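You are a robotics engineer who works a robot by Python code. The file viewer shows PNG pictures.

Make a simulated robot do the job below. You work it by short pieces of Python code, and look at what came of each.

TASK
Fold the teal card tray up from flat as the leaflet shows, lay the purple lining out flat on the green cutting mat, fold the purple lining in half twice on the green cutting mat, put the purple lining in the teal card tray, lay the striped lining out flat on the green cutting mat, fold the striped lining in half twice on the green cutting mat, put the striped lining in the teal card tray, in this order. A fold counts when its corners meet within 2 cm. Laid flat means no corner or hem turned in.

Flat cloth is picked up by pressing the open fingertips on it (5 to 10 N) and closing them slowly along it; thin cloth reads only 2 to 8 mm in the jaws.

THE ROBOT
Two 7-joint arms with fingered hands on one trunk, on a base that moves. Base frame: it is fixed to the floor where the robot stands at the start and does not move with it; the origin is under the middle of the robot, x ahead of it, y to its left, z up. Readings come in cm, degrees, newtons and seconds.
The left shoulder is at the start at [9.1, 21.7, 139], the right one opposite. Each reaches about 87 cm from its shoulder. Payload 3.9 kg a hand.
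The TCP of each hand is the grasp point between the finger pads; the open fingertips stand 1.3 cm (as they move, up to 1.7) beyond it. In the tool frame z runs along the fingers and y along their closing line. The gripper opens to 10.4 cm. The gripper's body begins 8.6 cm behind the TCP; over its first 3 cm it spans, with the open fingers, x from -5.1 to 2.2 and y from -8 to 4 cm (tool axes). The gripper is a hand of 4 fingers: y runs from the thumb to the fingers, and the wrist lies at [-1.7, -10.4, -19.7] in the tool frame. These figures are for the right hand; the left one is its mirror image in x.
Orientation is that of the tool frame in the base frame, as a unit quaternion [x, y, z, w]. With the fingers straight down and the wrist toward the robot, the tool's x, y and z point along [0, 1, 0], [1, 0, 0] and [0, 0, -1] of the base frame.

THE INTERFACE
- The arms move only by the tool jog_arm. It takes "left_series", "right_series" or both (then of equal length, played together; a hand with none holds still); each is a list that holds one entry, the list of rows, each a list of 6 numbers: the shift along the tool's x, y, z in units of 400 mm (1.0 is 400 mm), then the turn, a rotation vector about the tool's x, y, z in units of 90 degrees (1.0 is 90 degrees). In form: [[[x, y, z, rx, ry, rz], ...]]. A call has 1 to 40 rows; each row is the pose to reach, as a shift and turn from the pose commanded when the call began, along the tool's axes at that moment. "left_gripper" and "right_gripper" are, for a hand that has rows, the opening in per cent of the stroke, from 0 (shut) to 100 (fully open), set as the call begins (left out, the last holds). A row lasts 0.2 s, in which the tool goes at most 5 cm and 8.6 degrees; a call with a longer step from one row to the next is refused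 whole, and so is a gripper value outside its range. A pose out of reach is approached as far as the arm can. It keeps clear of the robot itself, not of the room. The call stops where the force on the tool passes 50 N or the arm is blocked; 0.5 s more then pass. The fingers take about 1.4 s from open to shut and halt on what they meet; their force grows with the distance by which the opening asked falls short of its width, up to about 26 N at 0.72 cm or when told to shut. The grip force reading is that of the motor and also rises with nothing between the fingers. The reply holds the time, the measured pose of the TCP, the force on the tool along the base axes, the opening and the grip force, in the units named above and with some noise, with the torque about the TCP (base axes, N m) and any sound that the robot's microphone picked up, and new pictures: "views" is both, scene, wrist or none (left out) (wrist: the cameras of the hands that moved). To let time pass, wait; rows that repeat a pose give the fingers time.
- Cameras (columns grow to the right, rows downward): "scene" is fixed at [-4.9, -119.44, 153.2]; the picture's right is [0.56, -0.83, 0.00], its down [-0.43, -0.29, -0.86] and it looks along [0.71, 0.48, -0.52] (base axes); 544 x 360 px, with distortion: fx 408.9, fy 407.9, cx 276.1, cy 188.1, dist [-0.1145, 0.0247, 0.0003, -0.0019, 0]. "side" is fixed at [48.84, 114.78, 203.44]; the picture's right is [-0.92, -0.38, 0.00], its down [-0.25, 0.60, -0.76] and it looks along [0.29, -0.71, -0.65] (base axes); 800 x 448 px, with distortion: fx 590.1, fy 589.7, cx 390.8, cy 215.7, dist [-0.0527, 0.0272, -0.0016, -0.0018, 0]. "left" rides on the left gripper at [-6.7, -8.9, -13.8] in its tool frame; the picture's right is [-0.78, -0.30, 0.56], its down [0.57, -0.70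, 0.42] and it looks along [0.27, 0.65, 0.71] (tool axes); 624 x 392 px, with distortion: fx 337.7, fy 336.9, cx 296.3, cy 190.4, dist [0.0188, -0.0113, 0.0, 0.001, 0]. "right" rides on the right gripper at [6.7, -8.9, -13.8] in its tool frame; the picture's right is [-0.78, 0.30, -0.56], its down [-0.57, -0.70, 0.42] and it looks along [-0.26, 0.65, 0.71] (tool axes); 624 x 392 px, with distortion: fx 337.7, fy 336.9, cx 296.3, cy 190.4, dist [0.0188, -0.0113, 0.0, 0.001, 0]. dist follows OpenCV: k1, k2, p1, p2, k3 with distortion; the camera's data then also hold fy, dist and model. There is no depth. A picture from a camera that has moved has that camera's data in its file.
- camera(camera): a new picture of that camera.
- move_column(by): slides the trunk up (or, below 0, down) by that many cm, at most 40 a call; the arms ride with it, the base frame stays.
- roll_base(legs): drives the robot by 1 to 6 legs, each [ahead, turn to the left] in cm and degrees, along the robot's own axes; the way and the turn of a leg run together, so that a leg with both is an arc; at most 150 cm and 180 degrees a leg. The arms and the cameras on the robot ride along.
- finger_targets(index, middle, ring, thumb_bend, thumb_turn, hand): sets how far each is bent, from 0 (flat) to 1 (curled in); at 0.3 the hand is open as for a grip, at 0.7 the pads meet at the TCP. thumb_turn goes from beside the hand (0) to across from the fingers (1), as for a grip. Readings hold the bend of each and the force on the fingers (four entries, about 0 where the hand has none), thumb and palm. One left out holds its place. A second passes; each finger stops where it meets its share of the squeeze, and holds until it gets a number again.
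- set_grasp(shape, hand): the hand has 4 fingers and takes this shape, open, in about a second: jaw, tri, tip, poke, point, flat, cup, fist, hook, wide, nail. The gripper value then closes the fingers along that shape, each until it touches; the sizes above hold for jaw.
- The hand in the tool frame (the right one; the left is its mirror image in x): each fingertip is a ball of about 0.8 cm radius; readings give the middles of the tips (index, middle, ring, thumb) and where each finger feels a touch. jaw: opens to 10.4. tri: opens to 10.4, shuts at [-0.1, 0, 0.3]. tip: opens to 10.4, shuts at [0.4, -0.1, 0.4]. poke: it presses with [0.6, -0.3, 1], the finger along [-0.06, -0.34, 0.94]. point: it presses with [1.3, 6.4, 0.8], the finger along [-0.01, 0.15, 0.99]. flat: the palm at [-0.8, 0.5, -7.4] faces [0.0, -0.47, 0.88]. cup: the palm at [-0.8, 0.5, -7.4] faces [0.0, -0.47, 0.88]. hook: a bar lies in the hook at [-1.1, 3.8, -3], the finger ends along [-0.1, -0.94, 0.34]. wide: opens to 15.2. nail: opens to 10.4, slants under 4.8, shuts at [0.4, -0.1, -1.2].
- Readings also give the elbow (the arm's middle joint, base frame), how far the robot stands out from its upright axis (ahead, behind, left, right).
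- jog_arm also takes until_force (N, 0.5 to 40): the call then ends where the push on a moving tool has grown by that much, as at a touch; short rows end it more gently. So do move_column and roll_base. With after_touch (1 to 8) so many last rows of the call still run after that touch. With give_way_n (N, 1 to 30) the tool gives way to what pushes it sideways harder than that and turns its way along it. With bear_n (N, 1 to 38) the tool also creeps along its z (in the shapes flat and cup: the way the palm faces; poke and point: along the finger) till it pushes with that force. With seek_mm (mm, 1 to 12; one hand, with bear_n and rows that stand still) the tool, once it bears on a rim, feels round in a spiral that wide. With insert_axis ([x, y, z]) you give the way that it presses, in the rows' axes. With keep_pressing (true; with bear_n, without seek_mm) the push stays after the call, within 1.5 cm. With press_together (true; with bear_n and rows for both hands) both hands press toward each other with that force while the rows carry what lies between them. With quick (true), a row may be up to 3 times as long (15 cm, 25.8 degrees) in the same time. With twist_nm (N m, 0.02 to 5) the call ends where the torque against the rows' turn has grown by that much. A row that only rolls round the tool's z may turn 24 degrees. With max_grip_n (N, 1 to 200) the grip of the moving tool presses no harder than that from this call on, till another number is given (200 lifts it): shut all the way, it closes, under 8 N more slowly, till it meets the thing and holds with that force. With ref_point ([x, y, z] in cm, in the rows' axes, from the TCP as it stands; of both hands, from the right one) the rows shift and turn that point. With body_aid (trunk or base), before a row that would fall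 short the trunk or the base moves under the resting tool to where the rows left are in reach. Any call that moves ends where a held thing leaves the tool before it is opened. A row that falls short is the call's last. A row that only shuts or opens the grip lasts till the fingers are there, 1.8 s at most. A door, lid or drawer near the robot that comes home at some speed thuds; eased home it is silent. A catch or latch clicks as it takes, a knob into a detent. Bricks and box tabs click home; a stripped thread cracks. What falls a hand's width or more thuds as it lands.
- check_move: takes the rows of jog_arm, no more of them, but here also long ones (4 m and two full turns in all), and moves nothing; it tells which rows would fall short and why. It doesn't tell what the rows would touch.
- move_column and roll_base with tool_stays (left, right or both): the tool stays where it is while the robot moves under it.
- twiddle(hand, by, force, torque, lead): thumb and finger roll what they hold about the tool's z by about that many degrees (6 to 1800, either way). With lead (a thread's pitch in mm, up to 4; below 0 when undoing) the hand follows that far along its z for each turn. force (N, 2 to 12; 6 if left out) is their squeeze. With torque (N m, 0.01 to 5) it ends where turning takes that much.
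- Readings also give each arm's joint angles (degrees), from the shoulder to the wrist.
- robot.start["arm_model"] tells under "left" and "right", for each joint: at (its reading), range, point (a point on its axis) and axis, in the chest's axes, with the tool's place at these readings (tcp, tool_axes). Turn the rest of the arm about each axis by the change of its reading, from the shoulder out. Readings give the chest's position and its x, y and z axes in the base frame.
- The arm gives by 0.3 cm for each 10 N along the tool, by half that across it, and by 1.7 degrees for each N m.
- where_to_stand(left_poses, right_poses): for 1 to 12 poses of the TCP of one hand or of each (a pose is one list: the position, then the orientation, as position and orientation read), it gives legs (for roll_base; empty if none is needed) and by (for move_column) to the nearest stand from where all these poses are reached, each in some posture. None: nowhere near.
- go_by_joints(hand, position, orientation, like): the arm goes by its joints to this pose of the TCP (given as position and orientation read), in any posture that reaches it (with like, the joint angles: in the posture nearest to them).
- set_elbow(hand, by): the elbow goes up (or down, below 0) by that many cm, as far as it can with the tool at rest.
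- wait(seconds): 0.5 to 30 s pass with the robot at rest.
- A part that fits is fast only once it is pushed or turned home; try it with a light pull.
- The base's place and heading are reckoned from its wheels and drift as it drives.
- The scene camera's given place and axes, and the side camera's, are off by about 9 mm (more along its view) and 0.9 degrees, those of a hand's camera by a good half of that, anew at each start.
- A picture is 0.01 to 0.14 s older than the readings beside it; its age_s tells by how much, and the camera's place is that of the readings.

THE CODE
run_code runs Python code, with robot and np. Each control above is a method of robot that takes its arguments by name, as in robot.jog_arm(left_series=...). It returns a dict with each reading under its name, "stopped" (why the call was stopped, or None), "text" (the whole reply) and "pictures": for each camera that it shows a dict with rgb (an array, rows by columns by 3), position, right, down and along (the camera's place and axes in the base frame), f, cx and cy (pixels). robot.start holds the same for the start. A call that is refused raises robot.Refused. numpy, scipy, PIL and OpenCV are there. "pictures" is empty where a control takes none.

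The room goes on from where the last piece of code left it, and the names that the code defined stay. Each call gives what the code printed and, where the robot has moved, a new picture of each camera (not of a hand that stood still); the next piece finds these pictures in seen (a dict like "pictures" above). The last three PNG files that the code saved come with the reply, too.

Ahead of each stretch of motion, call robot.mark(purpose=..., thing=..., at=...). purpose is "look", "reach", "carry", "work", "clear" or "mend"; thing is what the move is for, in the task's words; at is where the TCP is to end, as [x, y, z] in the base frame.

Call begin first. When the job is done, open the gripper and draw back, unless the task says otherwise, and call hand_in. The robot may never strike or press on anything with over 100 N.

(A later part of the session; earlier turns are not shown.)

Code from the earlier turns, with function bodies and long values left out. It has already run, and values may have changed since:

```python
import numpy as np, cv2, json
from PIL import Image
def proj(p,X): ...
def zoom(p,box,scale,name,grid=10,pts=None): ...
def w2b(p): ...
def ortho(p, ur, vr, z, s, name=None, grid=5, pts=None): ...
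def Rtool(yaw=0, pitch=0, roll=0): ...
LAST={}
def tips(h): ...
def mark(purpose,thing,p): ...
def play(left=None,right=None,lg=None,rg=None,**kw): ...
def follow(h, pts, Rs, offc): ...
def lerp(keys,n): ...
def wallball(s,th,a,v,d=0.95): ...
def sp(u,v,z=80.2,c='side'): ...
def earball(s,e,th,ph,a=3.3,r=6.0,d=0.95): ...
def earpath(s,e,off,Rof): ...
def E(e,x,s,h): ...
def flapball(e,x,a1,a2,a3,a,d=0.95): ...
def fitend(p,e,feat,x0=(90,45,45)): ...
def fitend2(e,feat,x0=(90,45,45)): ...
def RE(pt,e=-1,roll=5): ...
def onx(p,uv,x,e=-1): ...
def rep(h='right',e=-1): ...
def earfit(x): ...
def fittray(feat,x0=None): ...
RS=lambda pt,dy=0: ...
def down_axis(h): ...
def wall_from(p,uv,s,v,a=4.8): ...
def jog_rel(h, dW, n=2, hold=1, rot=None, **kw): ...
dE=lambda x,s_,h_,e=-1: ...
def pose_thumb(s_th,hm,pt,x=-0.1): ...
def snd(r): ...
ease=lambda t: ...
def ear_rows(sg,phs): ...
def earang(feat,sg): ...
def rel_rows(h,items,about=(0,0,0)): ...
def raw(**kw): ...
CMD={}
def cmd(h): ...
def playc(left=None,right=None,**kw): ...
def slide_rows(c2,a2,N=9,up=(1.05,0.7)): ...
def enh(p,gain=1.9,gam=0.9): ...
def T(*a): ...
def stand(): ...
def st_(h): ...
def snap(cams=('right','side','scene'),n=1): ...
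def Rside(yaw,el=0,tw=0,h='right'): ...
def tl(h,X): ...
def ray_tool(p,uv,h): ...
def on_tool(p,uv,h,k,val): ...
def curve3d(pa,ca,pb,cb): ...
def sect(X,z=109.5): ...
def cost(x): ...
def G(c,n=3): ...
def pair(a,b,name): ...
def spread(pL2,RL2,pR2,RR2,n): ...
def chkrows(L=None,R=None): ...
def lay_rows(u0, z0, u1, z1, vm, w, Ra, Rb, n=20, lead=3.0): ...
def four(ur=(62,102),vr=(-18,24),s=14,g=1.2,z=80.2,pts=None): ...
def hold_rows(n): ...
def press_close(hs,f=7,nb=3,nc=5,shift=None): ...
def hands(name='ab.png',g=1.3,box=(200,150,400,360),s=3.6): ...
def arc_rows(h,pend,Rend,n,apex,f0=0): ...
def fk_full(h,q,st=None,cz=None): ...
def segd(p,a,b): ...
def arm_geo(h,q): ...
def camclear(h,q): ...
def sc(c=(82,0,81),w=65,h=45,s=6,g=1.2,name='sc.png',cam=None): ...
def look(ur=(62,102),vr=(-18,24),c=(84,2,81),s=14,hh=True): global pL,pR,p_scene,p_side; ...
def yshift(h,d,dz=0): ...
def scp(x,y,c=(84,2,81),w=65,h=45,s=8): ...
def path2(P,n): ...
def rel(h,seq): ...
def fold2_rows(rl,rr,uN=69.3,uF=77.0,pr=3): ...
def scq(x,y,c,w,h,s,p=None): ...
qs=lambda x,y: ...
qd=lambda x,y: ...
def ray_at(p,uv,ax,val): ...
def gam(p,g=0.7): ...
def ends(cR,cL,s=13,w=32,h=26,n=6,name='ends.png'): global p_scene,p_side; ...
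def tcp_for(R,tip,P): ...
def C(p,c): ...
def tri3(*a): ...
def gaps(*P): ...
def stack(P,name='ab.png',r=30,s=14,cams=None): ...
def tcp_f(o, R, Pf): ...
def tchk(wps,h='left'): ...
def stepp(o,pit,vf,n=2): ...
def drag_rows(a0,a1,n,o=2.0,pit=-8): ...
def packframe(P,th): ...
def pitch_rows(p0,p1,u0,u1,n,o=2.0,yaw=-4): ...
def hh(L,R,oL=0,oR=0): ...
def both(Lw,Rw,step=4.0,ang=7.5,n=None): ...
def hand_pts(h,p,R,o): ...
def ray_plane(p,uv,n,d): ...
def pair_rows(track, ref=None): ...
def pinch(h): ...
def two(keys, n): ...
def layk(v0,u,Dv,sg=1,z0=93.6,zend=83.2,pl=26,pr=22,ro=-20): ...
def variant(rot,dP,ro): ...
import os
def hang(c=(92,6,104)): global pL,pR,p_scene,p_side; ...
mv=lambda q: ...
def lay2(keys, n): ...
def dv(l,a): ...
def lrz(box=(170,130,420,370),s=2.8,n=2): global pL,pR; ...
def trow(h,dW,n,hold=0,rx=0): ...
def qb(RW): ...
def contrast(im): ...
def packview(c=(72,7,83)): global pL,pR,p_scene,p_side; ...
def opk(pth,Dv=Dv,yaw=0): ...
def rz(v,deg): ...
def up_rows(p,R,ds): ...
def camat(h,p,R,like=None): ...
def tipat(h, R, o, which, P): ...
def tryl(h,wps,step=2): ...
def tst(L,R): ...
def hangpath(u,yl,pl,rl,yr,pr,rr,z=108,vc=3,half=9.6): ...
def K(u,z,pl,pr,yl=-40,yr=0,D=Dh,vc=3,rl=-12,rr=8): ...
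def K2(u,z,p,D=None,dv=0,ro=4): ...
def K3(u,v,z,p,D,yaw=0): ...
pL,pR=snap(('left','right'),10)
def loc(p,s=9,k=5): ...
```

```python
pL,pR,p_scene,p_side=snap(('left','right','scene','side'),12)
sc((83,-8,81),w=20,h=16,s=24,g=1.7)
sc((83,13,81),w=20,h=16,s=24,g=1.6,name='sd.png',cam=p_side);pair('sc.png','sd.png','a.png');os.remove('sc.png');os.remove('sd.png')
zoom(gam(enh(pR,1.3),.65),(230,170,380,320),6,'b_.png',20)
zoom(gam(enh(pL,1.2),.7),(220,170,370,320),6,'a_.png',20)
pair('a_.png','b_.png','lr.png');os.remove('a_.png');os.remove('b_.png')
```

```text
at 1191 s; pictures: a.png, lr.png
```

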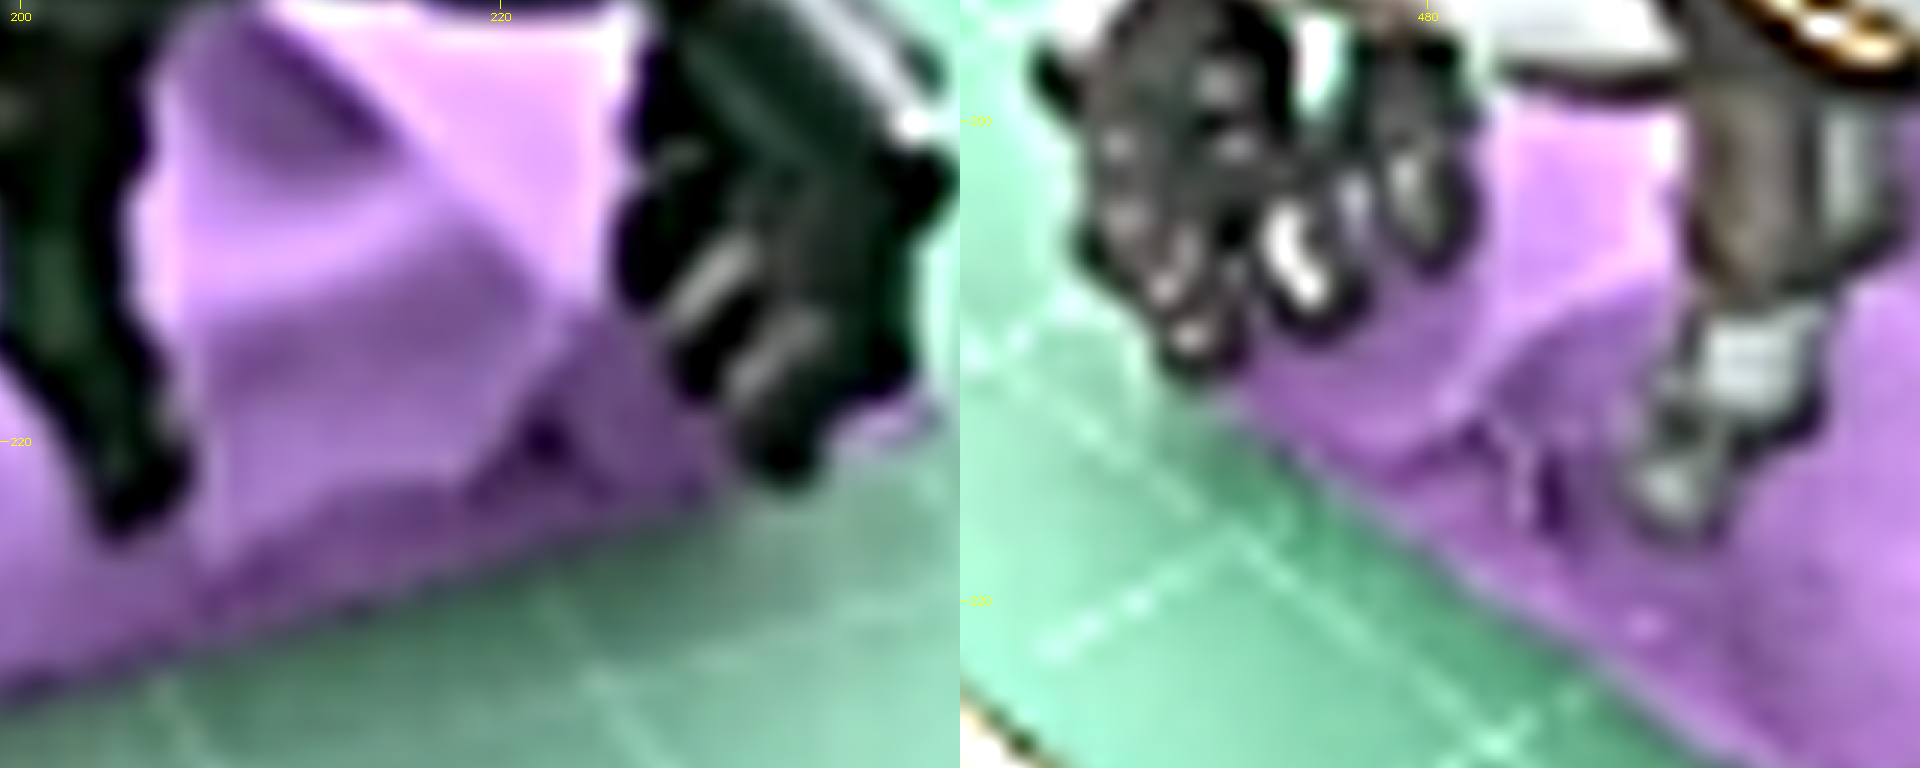

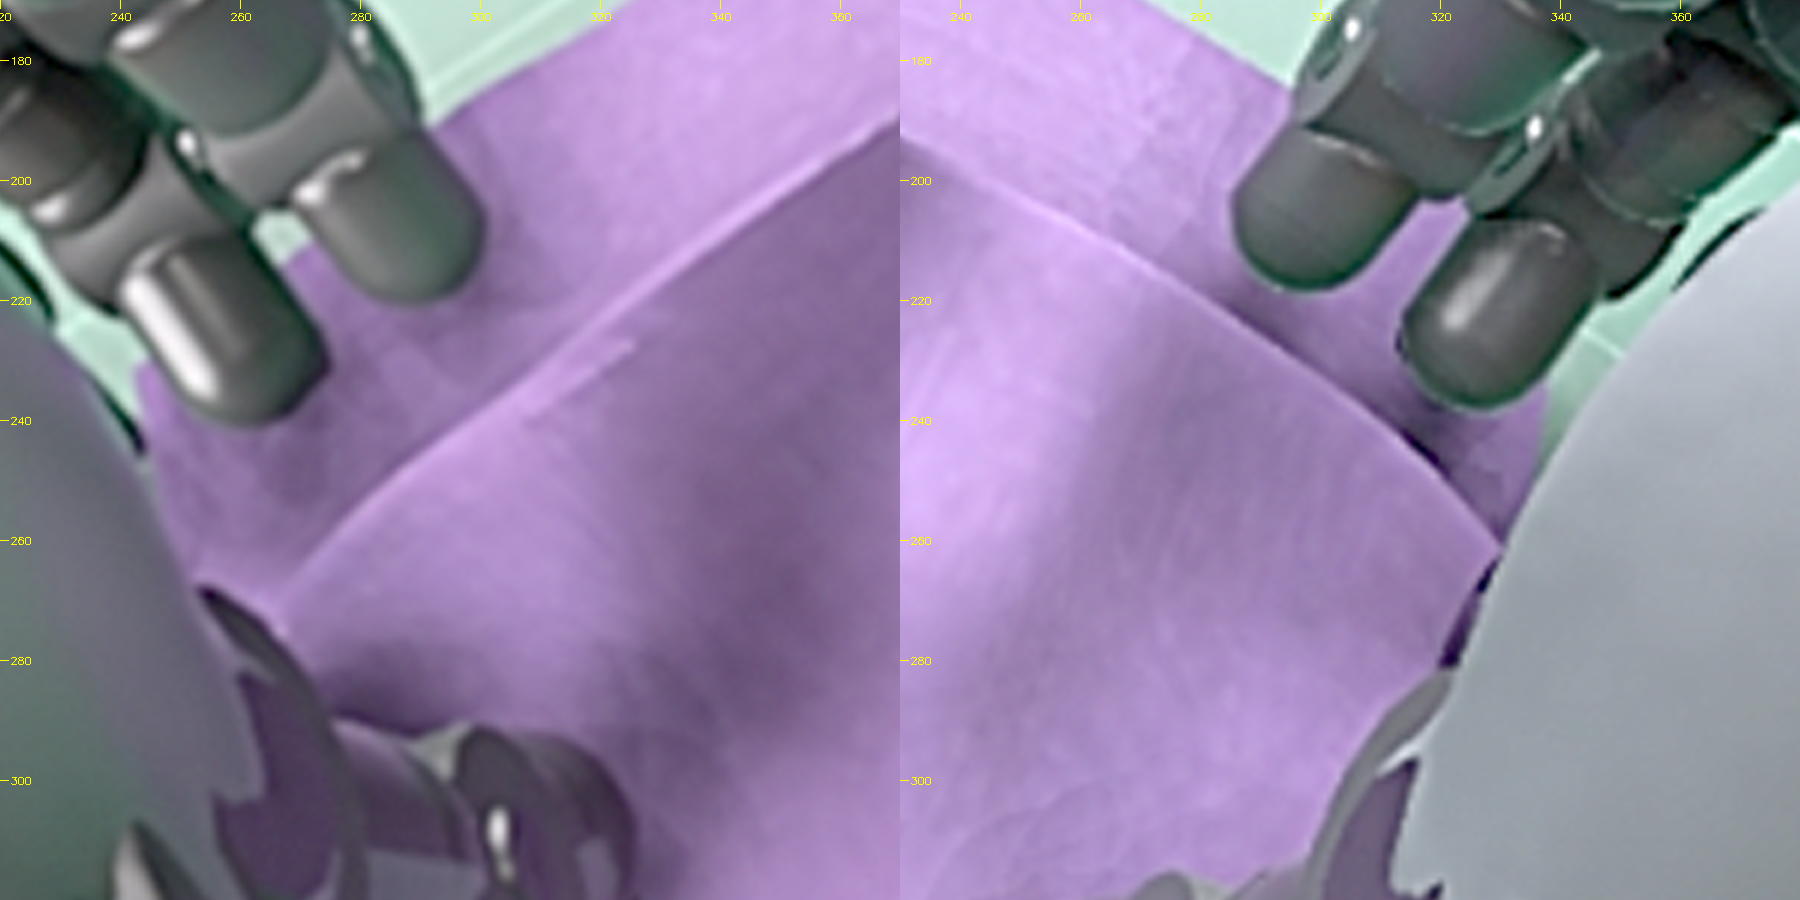

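```python
cL=np.ravel(proj(p_side,w2b([83,13,81])));cR=np.ravel(proj(p_scene,w2b([83,-8,81])))
def sdp(x,y): return (cL[0]-20+(x-960)/24,cL[1]-16+y/24)
def scp(x,y): return (cR[0]-20+x/24,cR[1]-16+y/24)
# offsets of the fixed cameras from known tips
print('side: left tips',np.round(proj(p_side,w2b(tips('left'))),1).tolist(),[np.round(sdp(*q),1).tolist() for q in [(1430,225),(1312,290),(1200,340),(1680,495)]])
print('scene: right tips',np.round(proj(p_scene,w2b(tips('right'))),1).tolist(),[np.round(scp(*q),1).tolist() for q in [(660,270),(715,360),(785,445),(135,495)]])
print('L top',T((pL,(266,274)),(p_side,sdp(1478,410))))
print('L foot',ray_at(p_side,sdp(1385,465),2,80.6),'near base',ray_at(p_side,sdp(1540,520),2,80.8))
print('R top',T((pR,(330,261)),(p_scene,scp(545,385))))
print('R foot',ray_at(p_scene,scp(612,490),2,80.6),'near',ray_at(p_scene,scp(465,490),2,81.2))
print('lower corners',ray_at(pL,(243,231),2,80.3),ray_at(p_scene,scp(945,410),2,80.3))
```

```text
side: left tips [[479.5, 203.5], [475.2, 206.3], [470.1, 208.3], [489.7, 214.1]] [[480.1, 204.3], [475.2, 207.0], [470.5, 209.1], [490.5, 215.6]]
scene: right tips [[227.1, 211.5], [229.3, 215.3], [231.9, 218.5], [205.1, 219.8]] [[226.7, 212.8], [229.0, 216.6], [231.9, 220.1], [204.8, 222.2]]
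L top (array([82.2, 13.4, 81.6]), array([[ 3.1,  4.6],
       [-0.5, -0.7]]))
L foot [82.6 14.4 80.6] near base [80.3 13.7 80.8]
R top (array([83.5, -9.3, 81.8]), array([[-0.5,  1.4],
       [ 0.2, -0.2]]))
R foot [ 83.9 -10.3  80.6] near [ 82.  -10.3  81.2]
lower corners [87.1 15.  80.3] [ 88.4 -10.2  80.3]
at 1191 s; pictures: none, as the robot has not moved
```

```python
oldL,oldR,oldS,oldD=pL,pR,p_scene,p_side
raw(left_series=trow('left',(0.6,0,0),2,2,rx=0.5),right_series=trow('right',(0.8,0,0),2,2,rx=0.7),left_gripper=50.,right_gripper=62.,bear_n=7)
for h in ('left','right'): st_(h); print(np.round(tips(h),2).tolist())
pL,pR,p_scene,p_side=snap(('left','right','scene','side'),12)
sc((83,-8,81),w=20,h=16,s=24,g=1.7)
sc((83,13,81),w=20,h=16,s=24,g=1.6,name='sd.png',cam=p_side);pair('sc.png','sd.png','a.png');os.remove('sc.png');os.remove('sd.png')
zoom(gam(enh(pR,1.3),.65),(200,150,380,330),5,'b_.png',20)
zoom(gam(enh(pL,1.2),.7),(220,150,400,330),5,'a_.png',20)
pair('a_.png','b_.png','lr.png');os.remove('a_.png');os.remove('b_.png')
four((66,96),(-16,20),18)
```

```text
> stops so far: 2, the hardest at 80 N
left 1192.3 None p [83.39 12.01 81.73] F [-1.3  0.1  5.9] open 5.31 grip 7.7 ff [0.0, 0.1, 0.1, 0.1, 0.1, 0.1] bend [0.51, 0.5, 0.51, 0.49, 1.0]
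[[86.78, 10.96, 81.47], [86.73, 13.1, 81.35], [86.55, 15.21, 81.58], [79.73, 12.01, 81.32]]
right 1192.3 None p [83.39 -7.44 81.69] F [-2.6  0.7  6.9] open 6.66 grip 1.2 ff [0.1, 0.0, 0.0, 0.1, 0.0, 0.1] bend [0.45, 0.46, 0.45, 0.43, 0.99]
[[87.38, -6.42, 81.5], [87.4, -8.46, 81.36], [87.42, -10.7, 81.6], [78.95, -7.4, 81.23]]
at 1194 s; pictures: scene, right, left, side, a.png, lr.png, four.png
```

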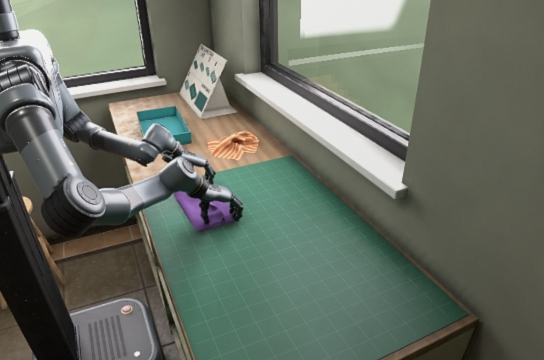

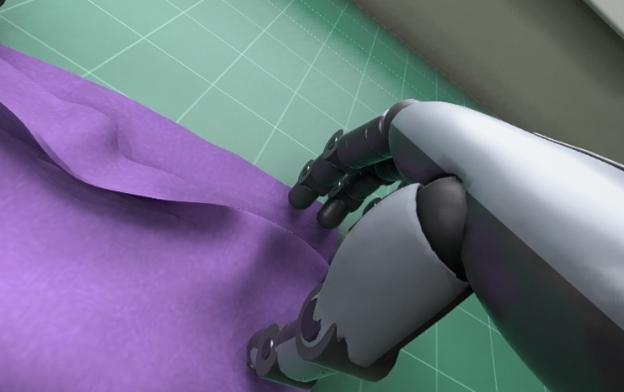

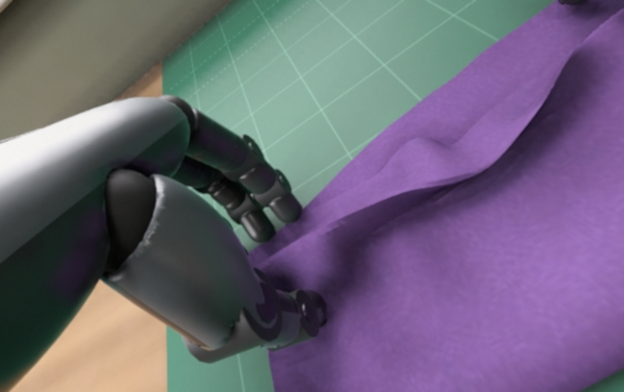

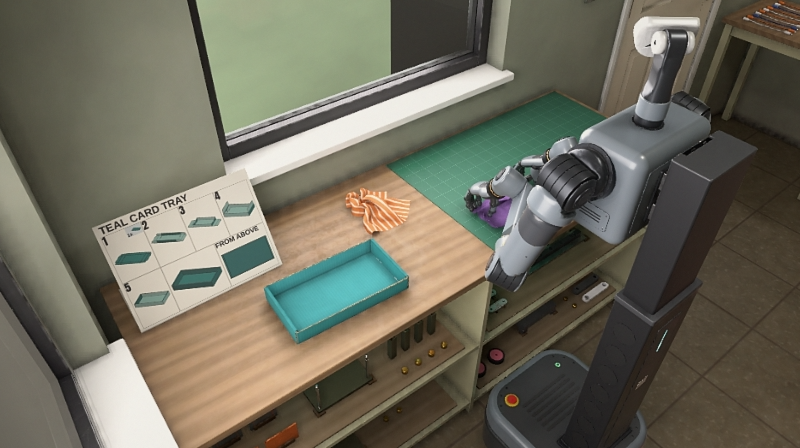

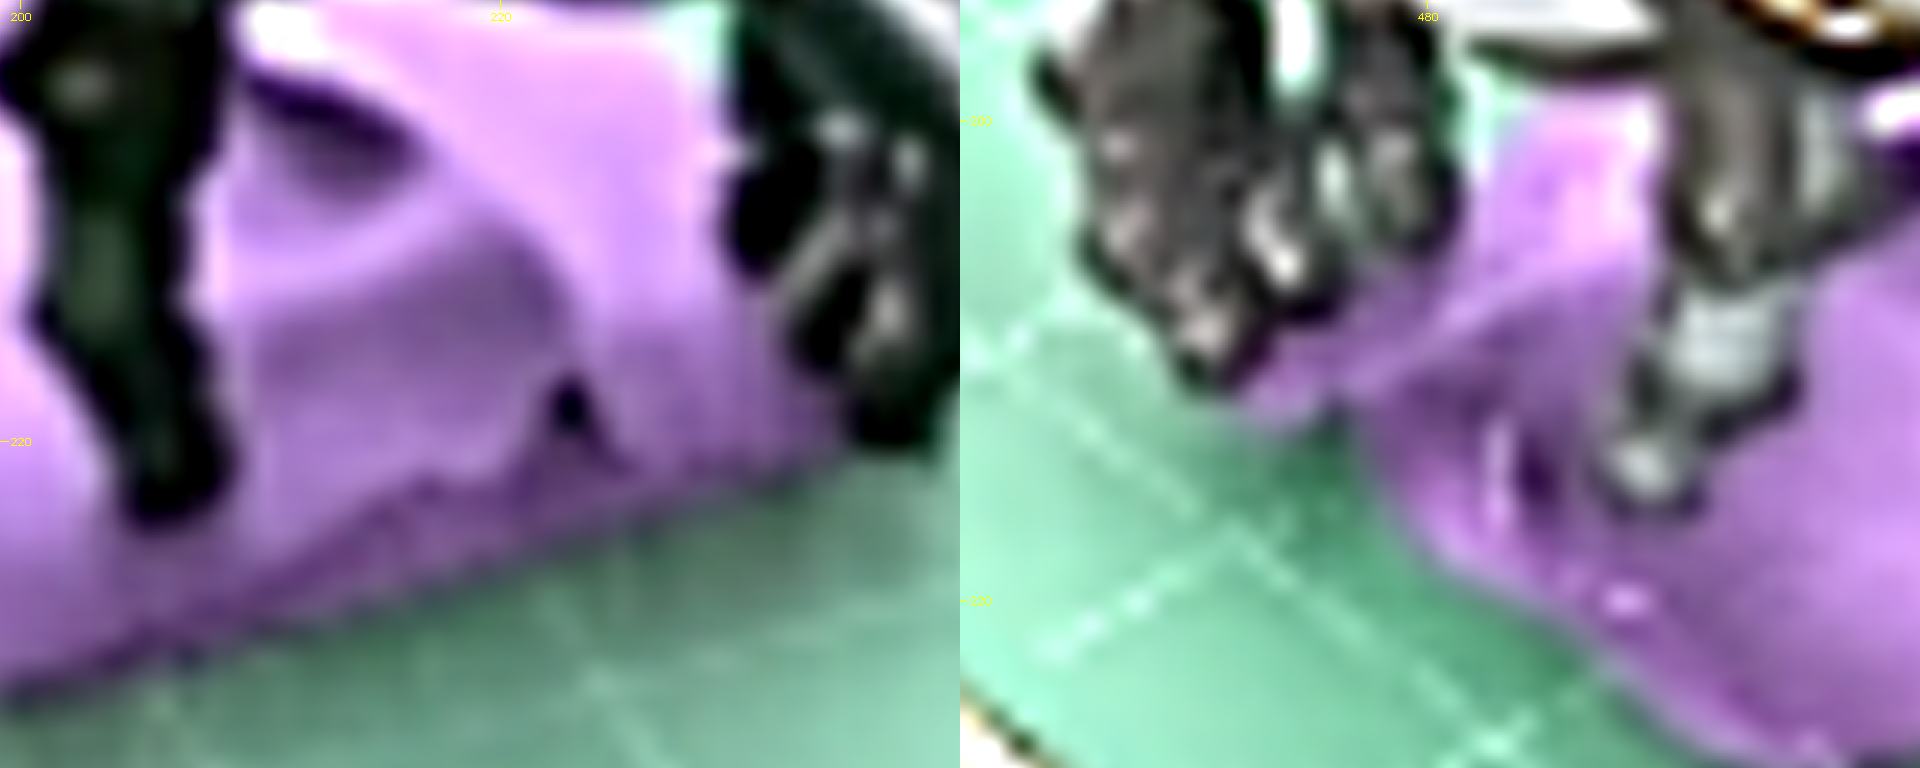

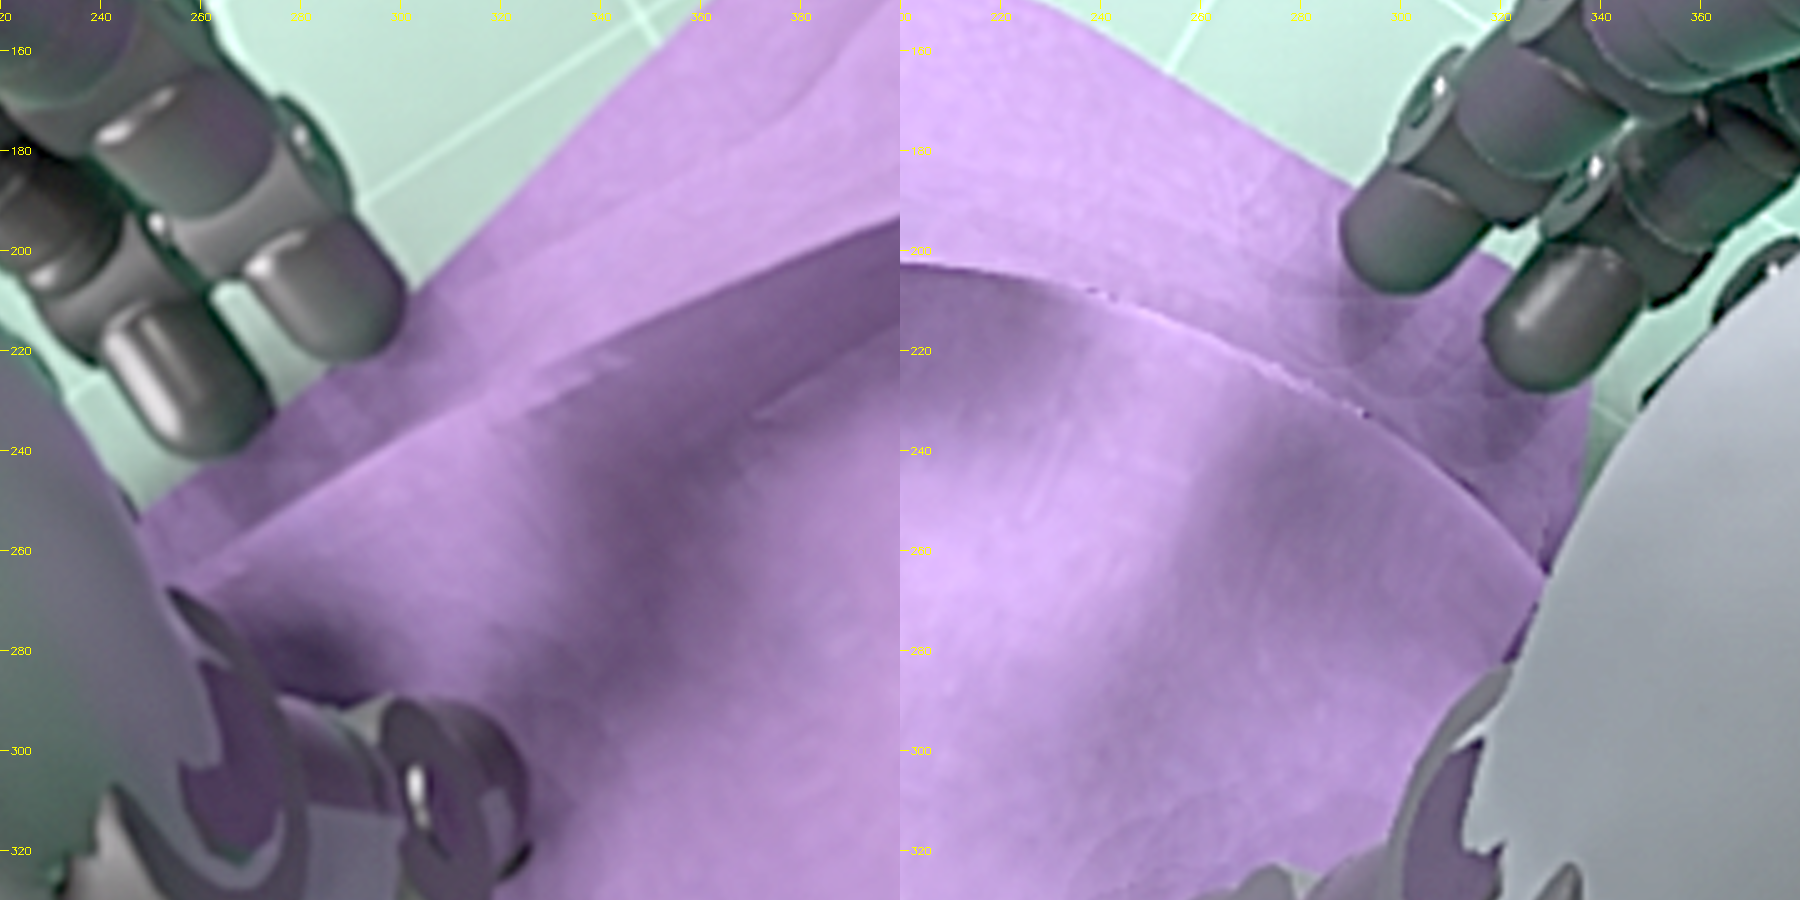

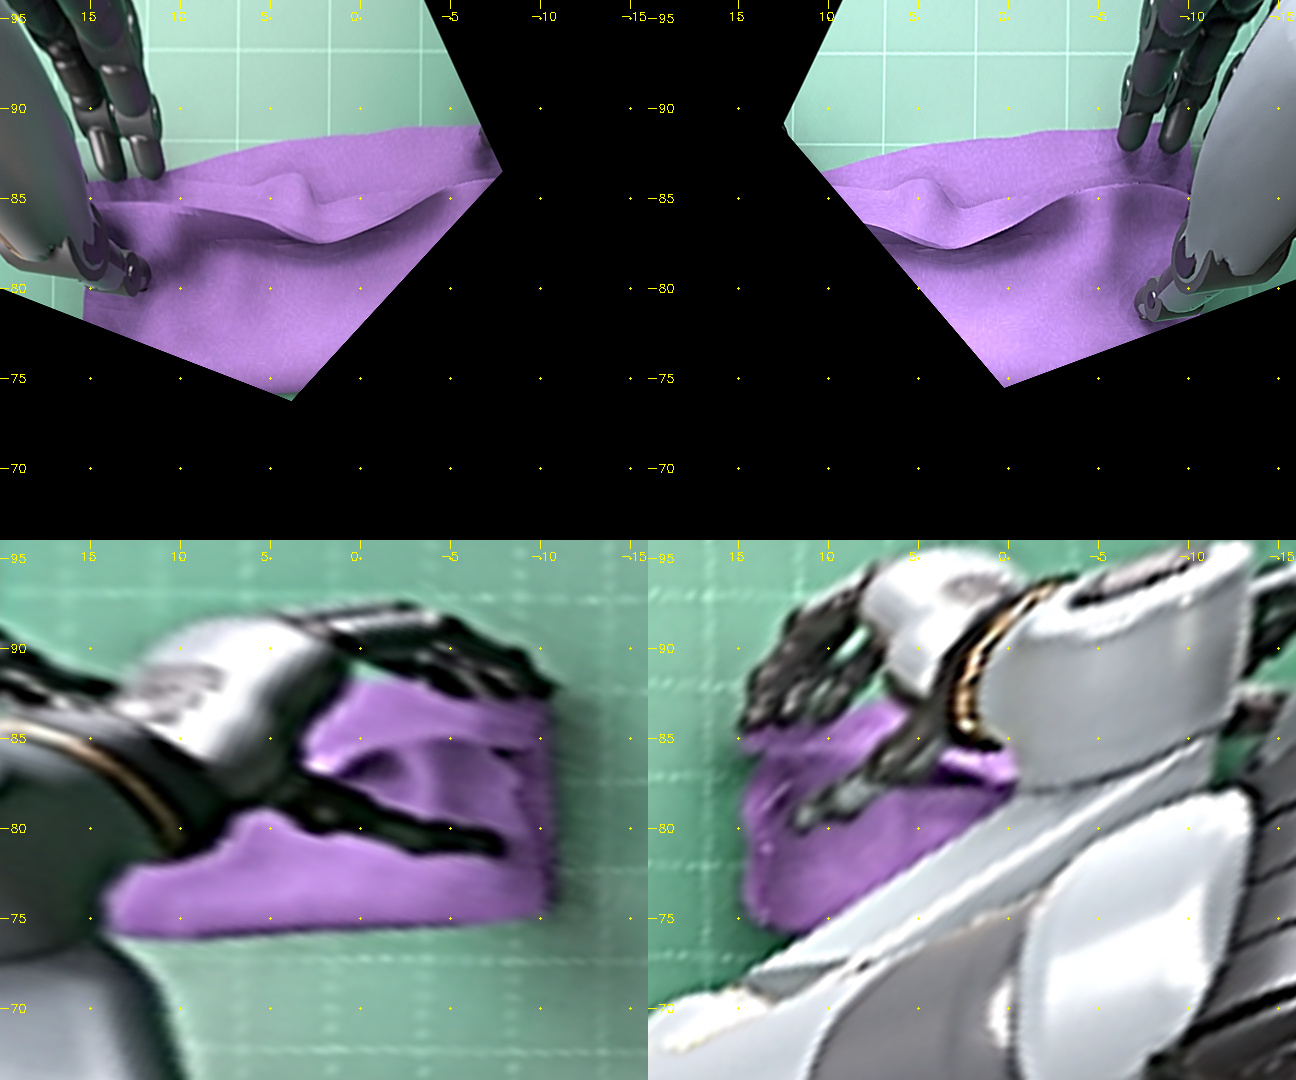

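```python
a=ortho(loc(pL,4,14),(76,92),(-12,18),80.6,50,None,2);b=ortho(loc(pR,4,14),(76,92),(-12,18),80.6,50,None,2)
Image.fromarray(np.vstack([a,b])).save('a.png')
a=ortho(gam(enh(pL,1.2),.8),(76,92),(-12,18),80.6,50,None,2);b=ortho(gam(enh(pR,1.2),.8),(76,92),(-12,18),80.6,50,None,2)
Image.fromarray(np.vstack([a,b])).save('b.png')
```

```text
at 1194 s; pictures: a.png, b.png
```

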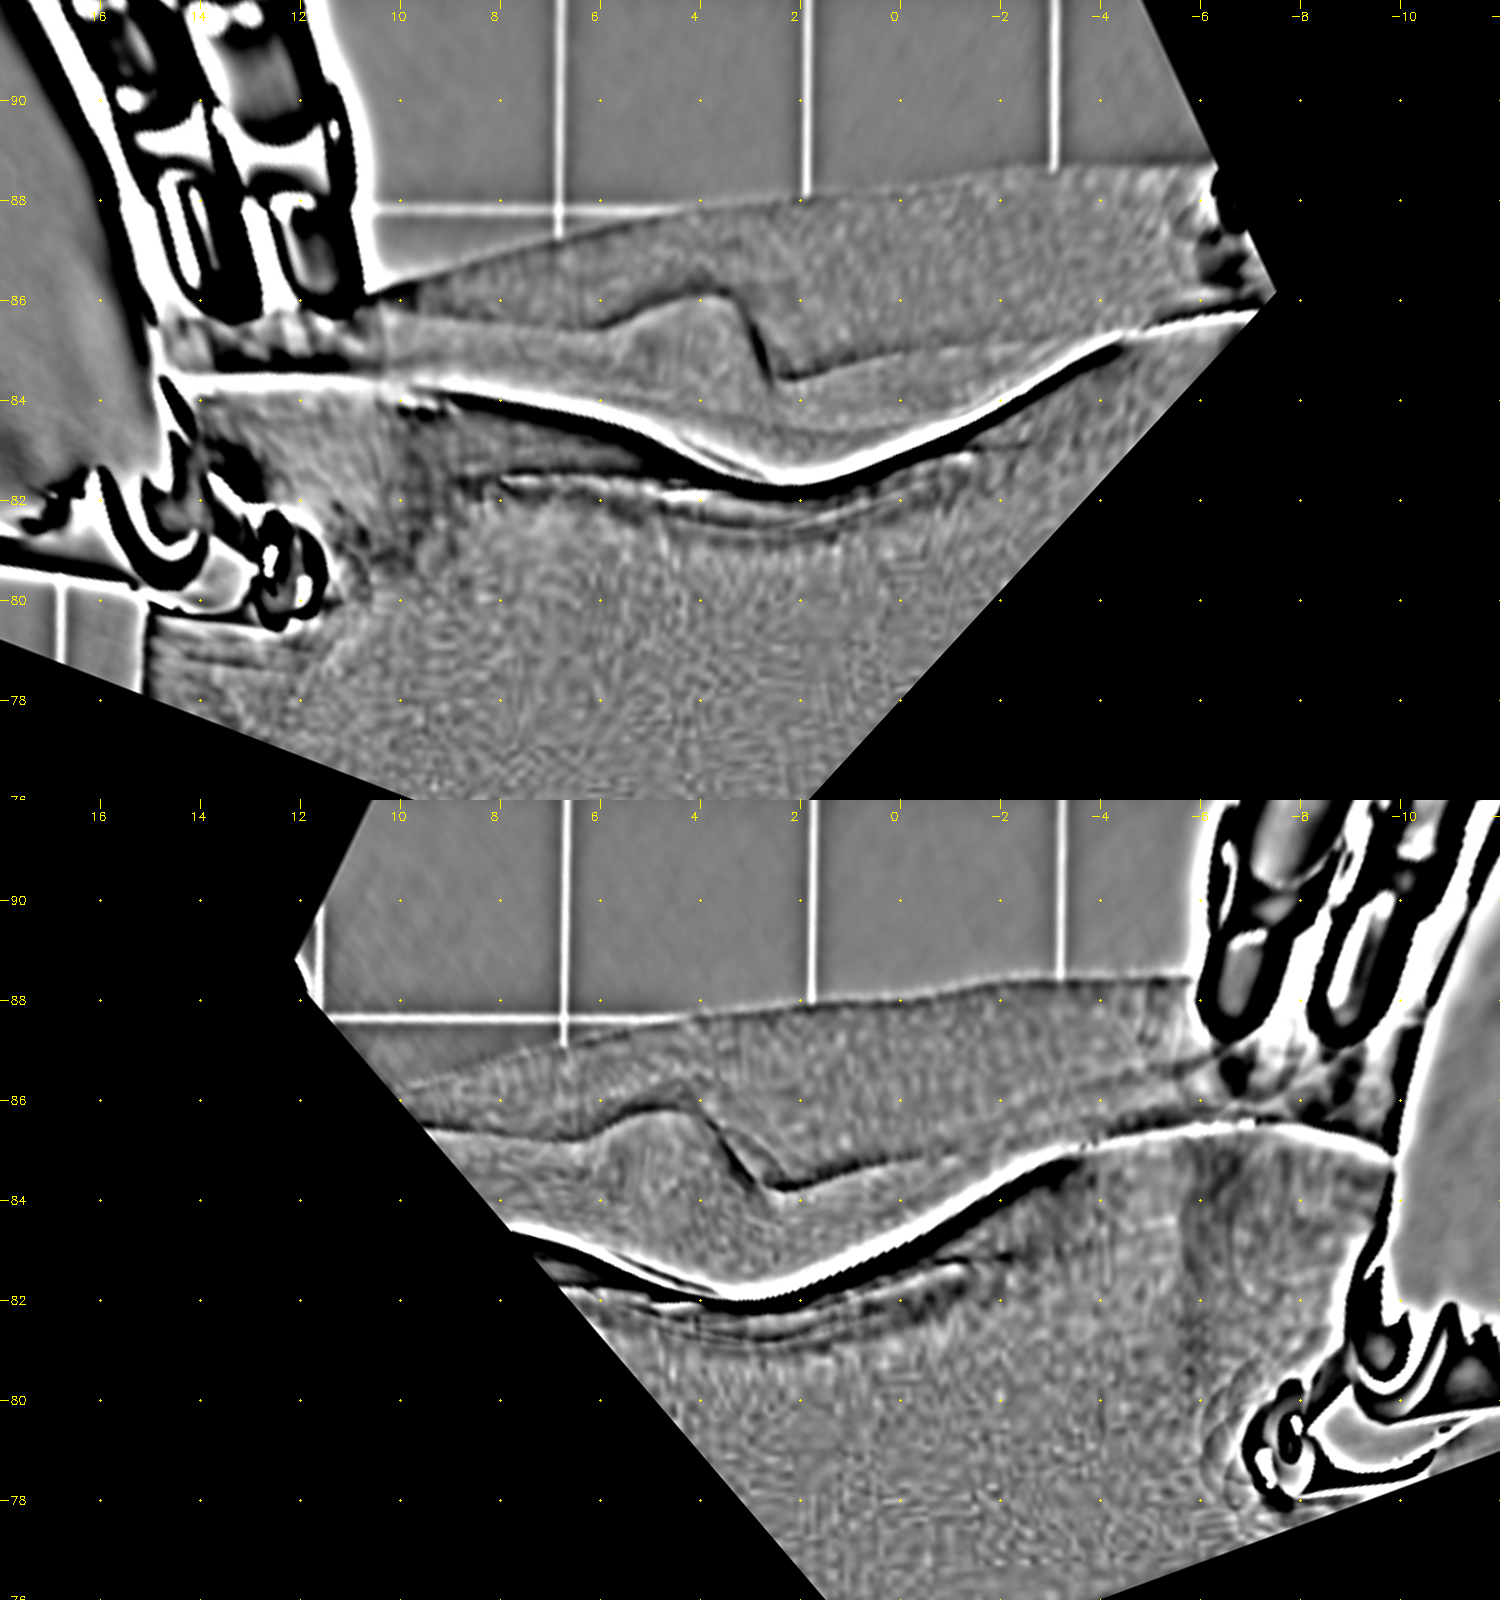

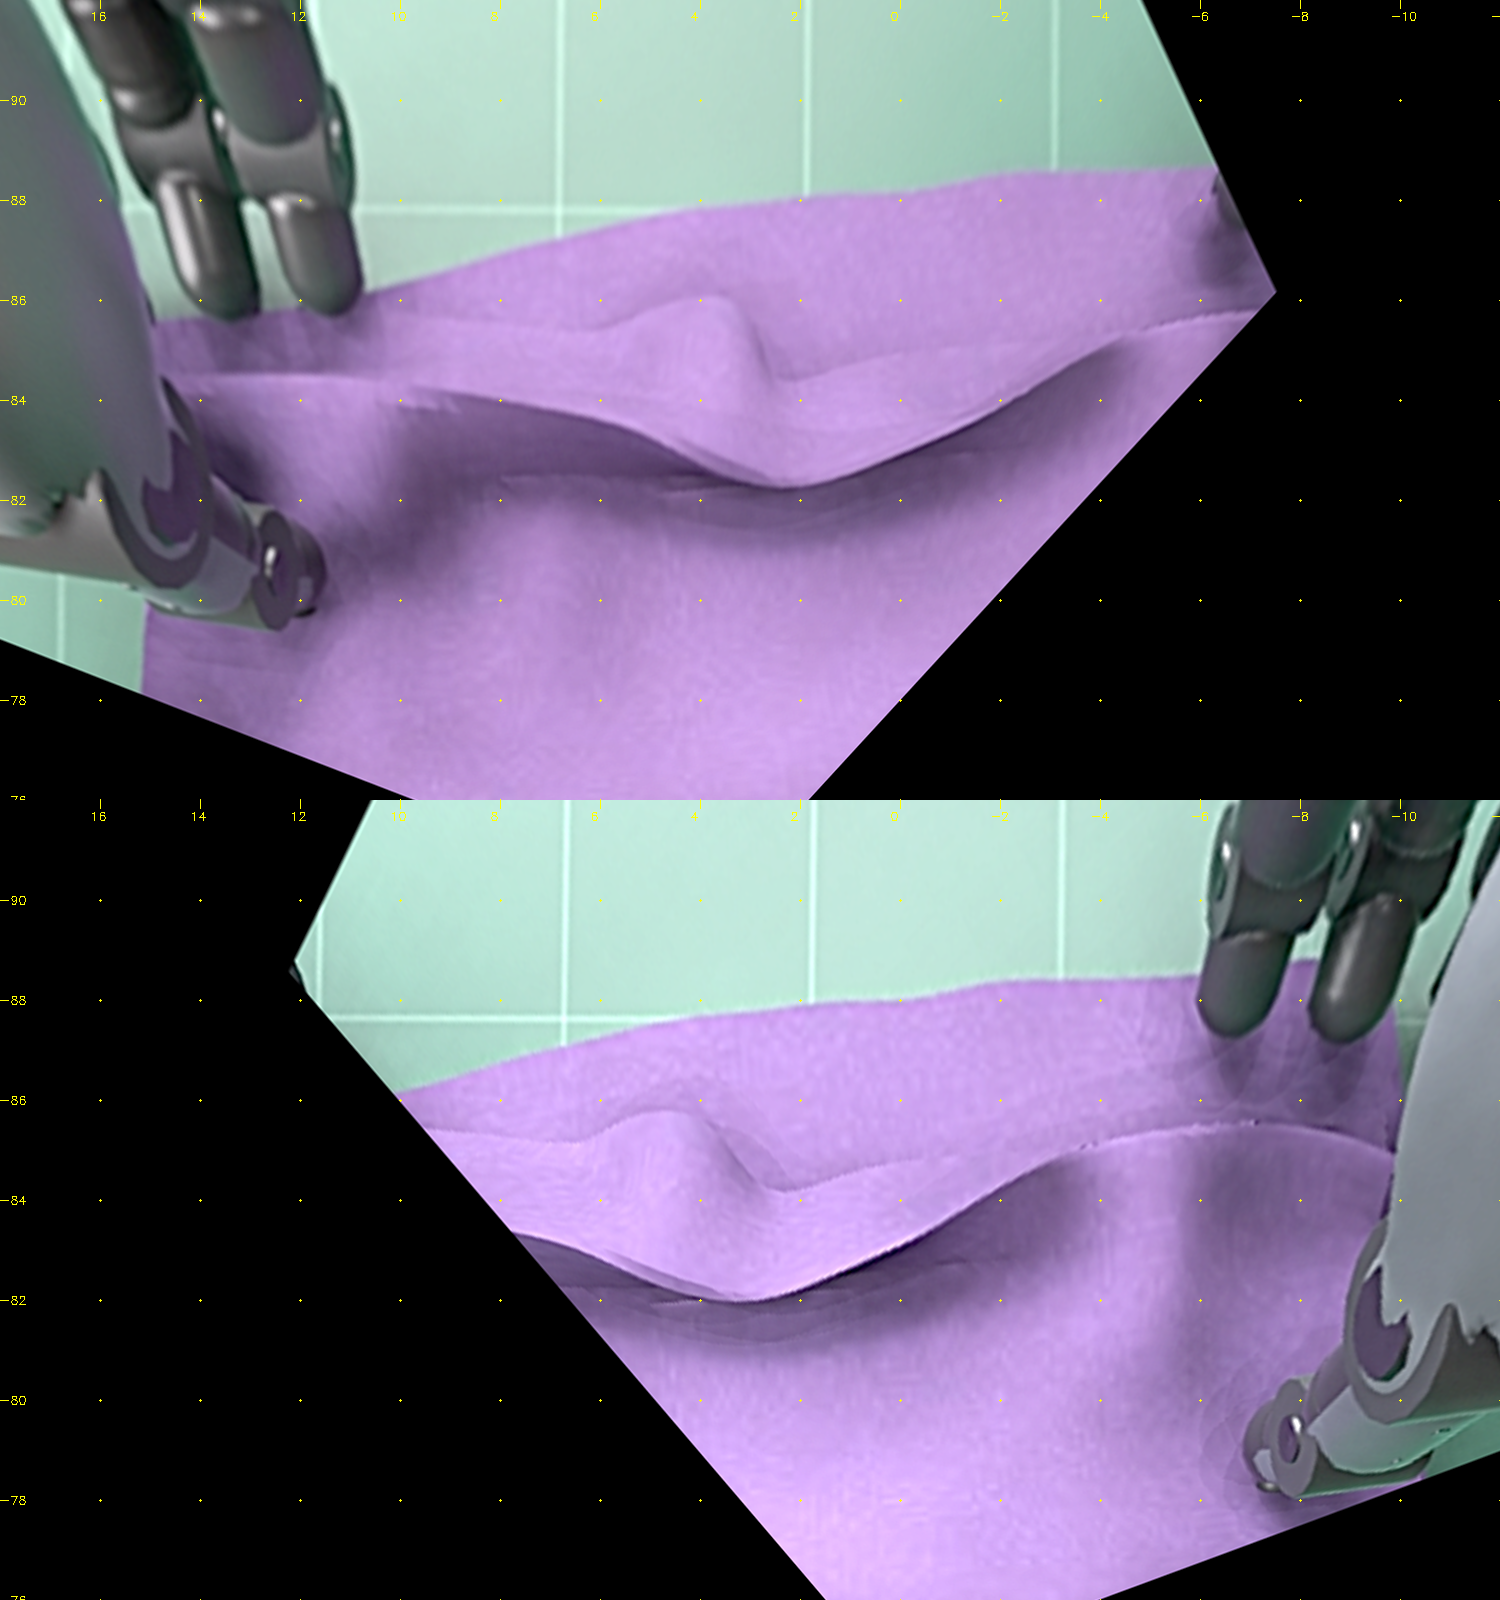

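```python
mark('mend','purple lining',(82.5,2.3,81.8))
RLw,RRw=Rtool(0,1.5,-4),Rtool(0,1.5,4)
CMD['left']=CMD['right']=None
L,R=both([((83.3,12.05,83.0),RLw)],[((83.3,-7.5,83.0),RRw)],step=0.7)
assert chkrows(L,R);play(L,R)
L,R=both([((82.2,12.05,83.2),RLw),((81.95,12.05,82.6),RLw),((81.9,12.05,82.0),RLw)],[((82.5,-7.55,83.1),RRw),((82.3,-7.55,82.6),RRw),((82.3,-7.55,81.95),RRw)],step=0.5)
print(min(hh(L,R,3.7,5.2)));assert chkrows(L,R);play(L,R,36,50)
raw(left_series=hold_rows(3),right_series=hold_rows(3),bear_n=6)
for h in ('left','right'): st_(h); print(np.round(tips(h),2).tolist())
pL,pR,p_scene,p_side=snap(('left','right','scene','side'),6)
def orth2(ur=(76,92),vr=(-12,18),s=45,z=80.6,name='b.png'):
    a=ortho(gam(enh(pL,1.2),.8),ur,vr,z,s,None,2);b=ortho(gam(enh(pR,1.2),.8),ur,vr,z,s,None,2)
    Image.fromarray(np.vstack([a,b])).save(name)
orth2()
```

```text
> stops so far: 2, the hardest at 80 N
(1.9, 39, 39)
  > stops so far: 2, the hardest at 80 N
  > stops so far: 2, the hardest at 80 N
left 1197.6 None p [81.81 12.08 81.7 ] F [-0.3  1.2  8.1] open 3.84 grip 2.3 ff [0.1, 0.1, 0.0, 0.0, 0.0, 0.0] bend [0.56, 0.56, 0.55, 0.55, 1.0]
[[84.47, 11.14, 81.39], [84.57, 13.17, 81.35], [84.5, 15.27, 81.46], [79.06, 12.13, 81.26]]
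right 1197.6 None p [82.2  -7.51 81.76] F [ 1.  -1.5  7.1] open 5.2 grip 0.1 ff [0.0, 0.1, 0.1, 0.0, 0.0, 0.1] bend [0.5, 0.5, 0.5, 0.5, 1.0]
[[85.59, -6.5, 81.53], [85.62, -8.59, 81.38], [85.66, -10.68, 81.69], [78.75, -7.52, 81.34]]
at 1198 s; pictures: scene, right, left, side, b.png
```

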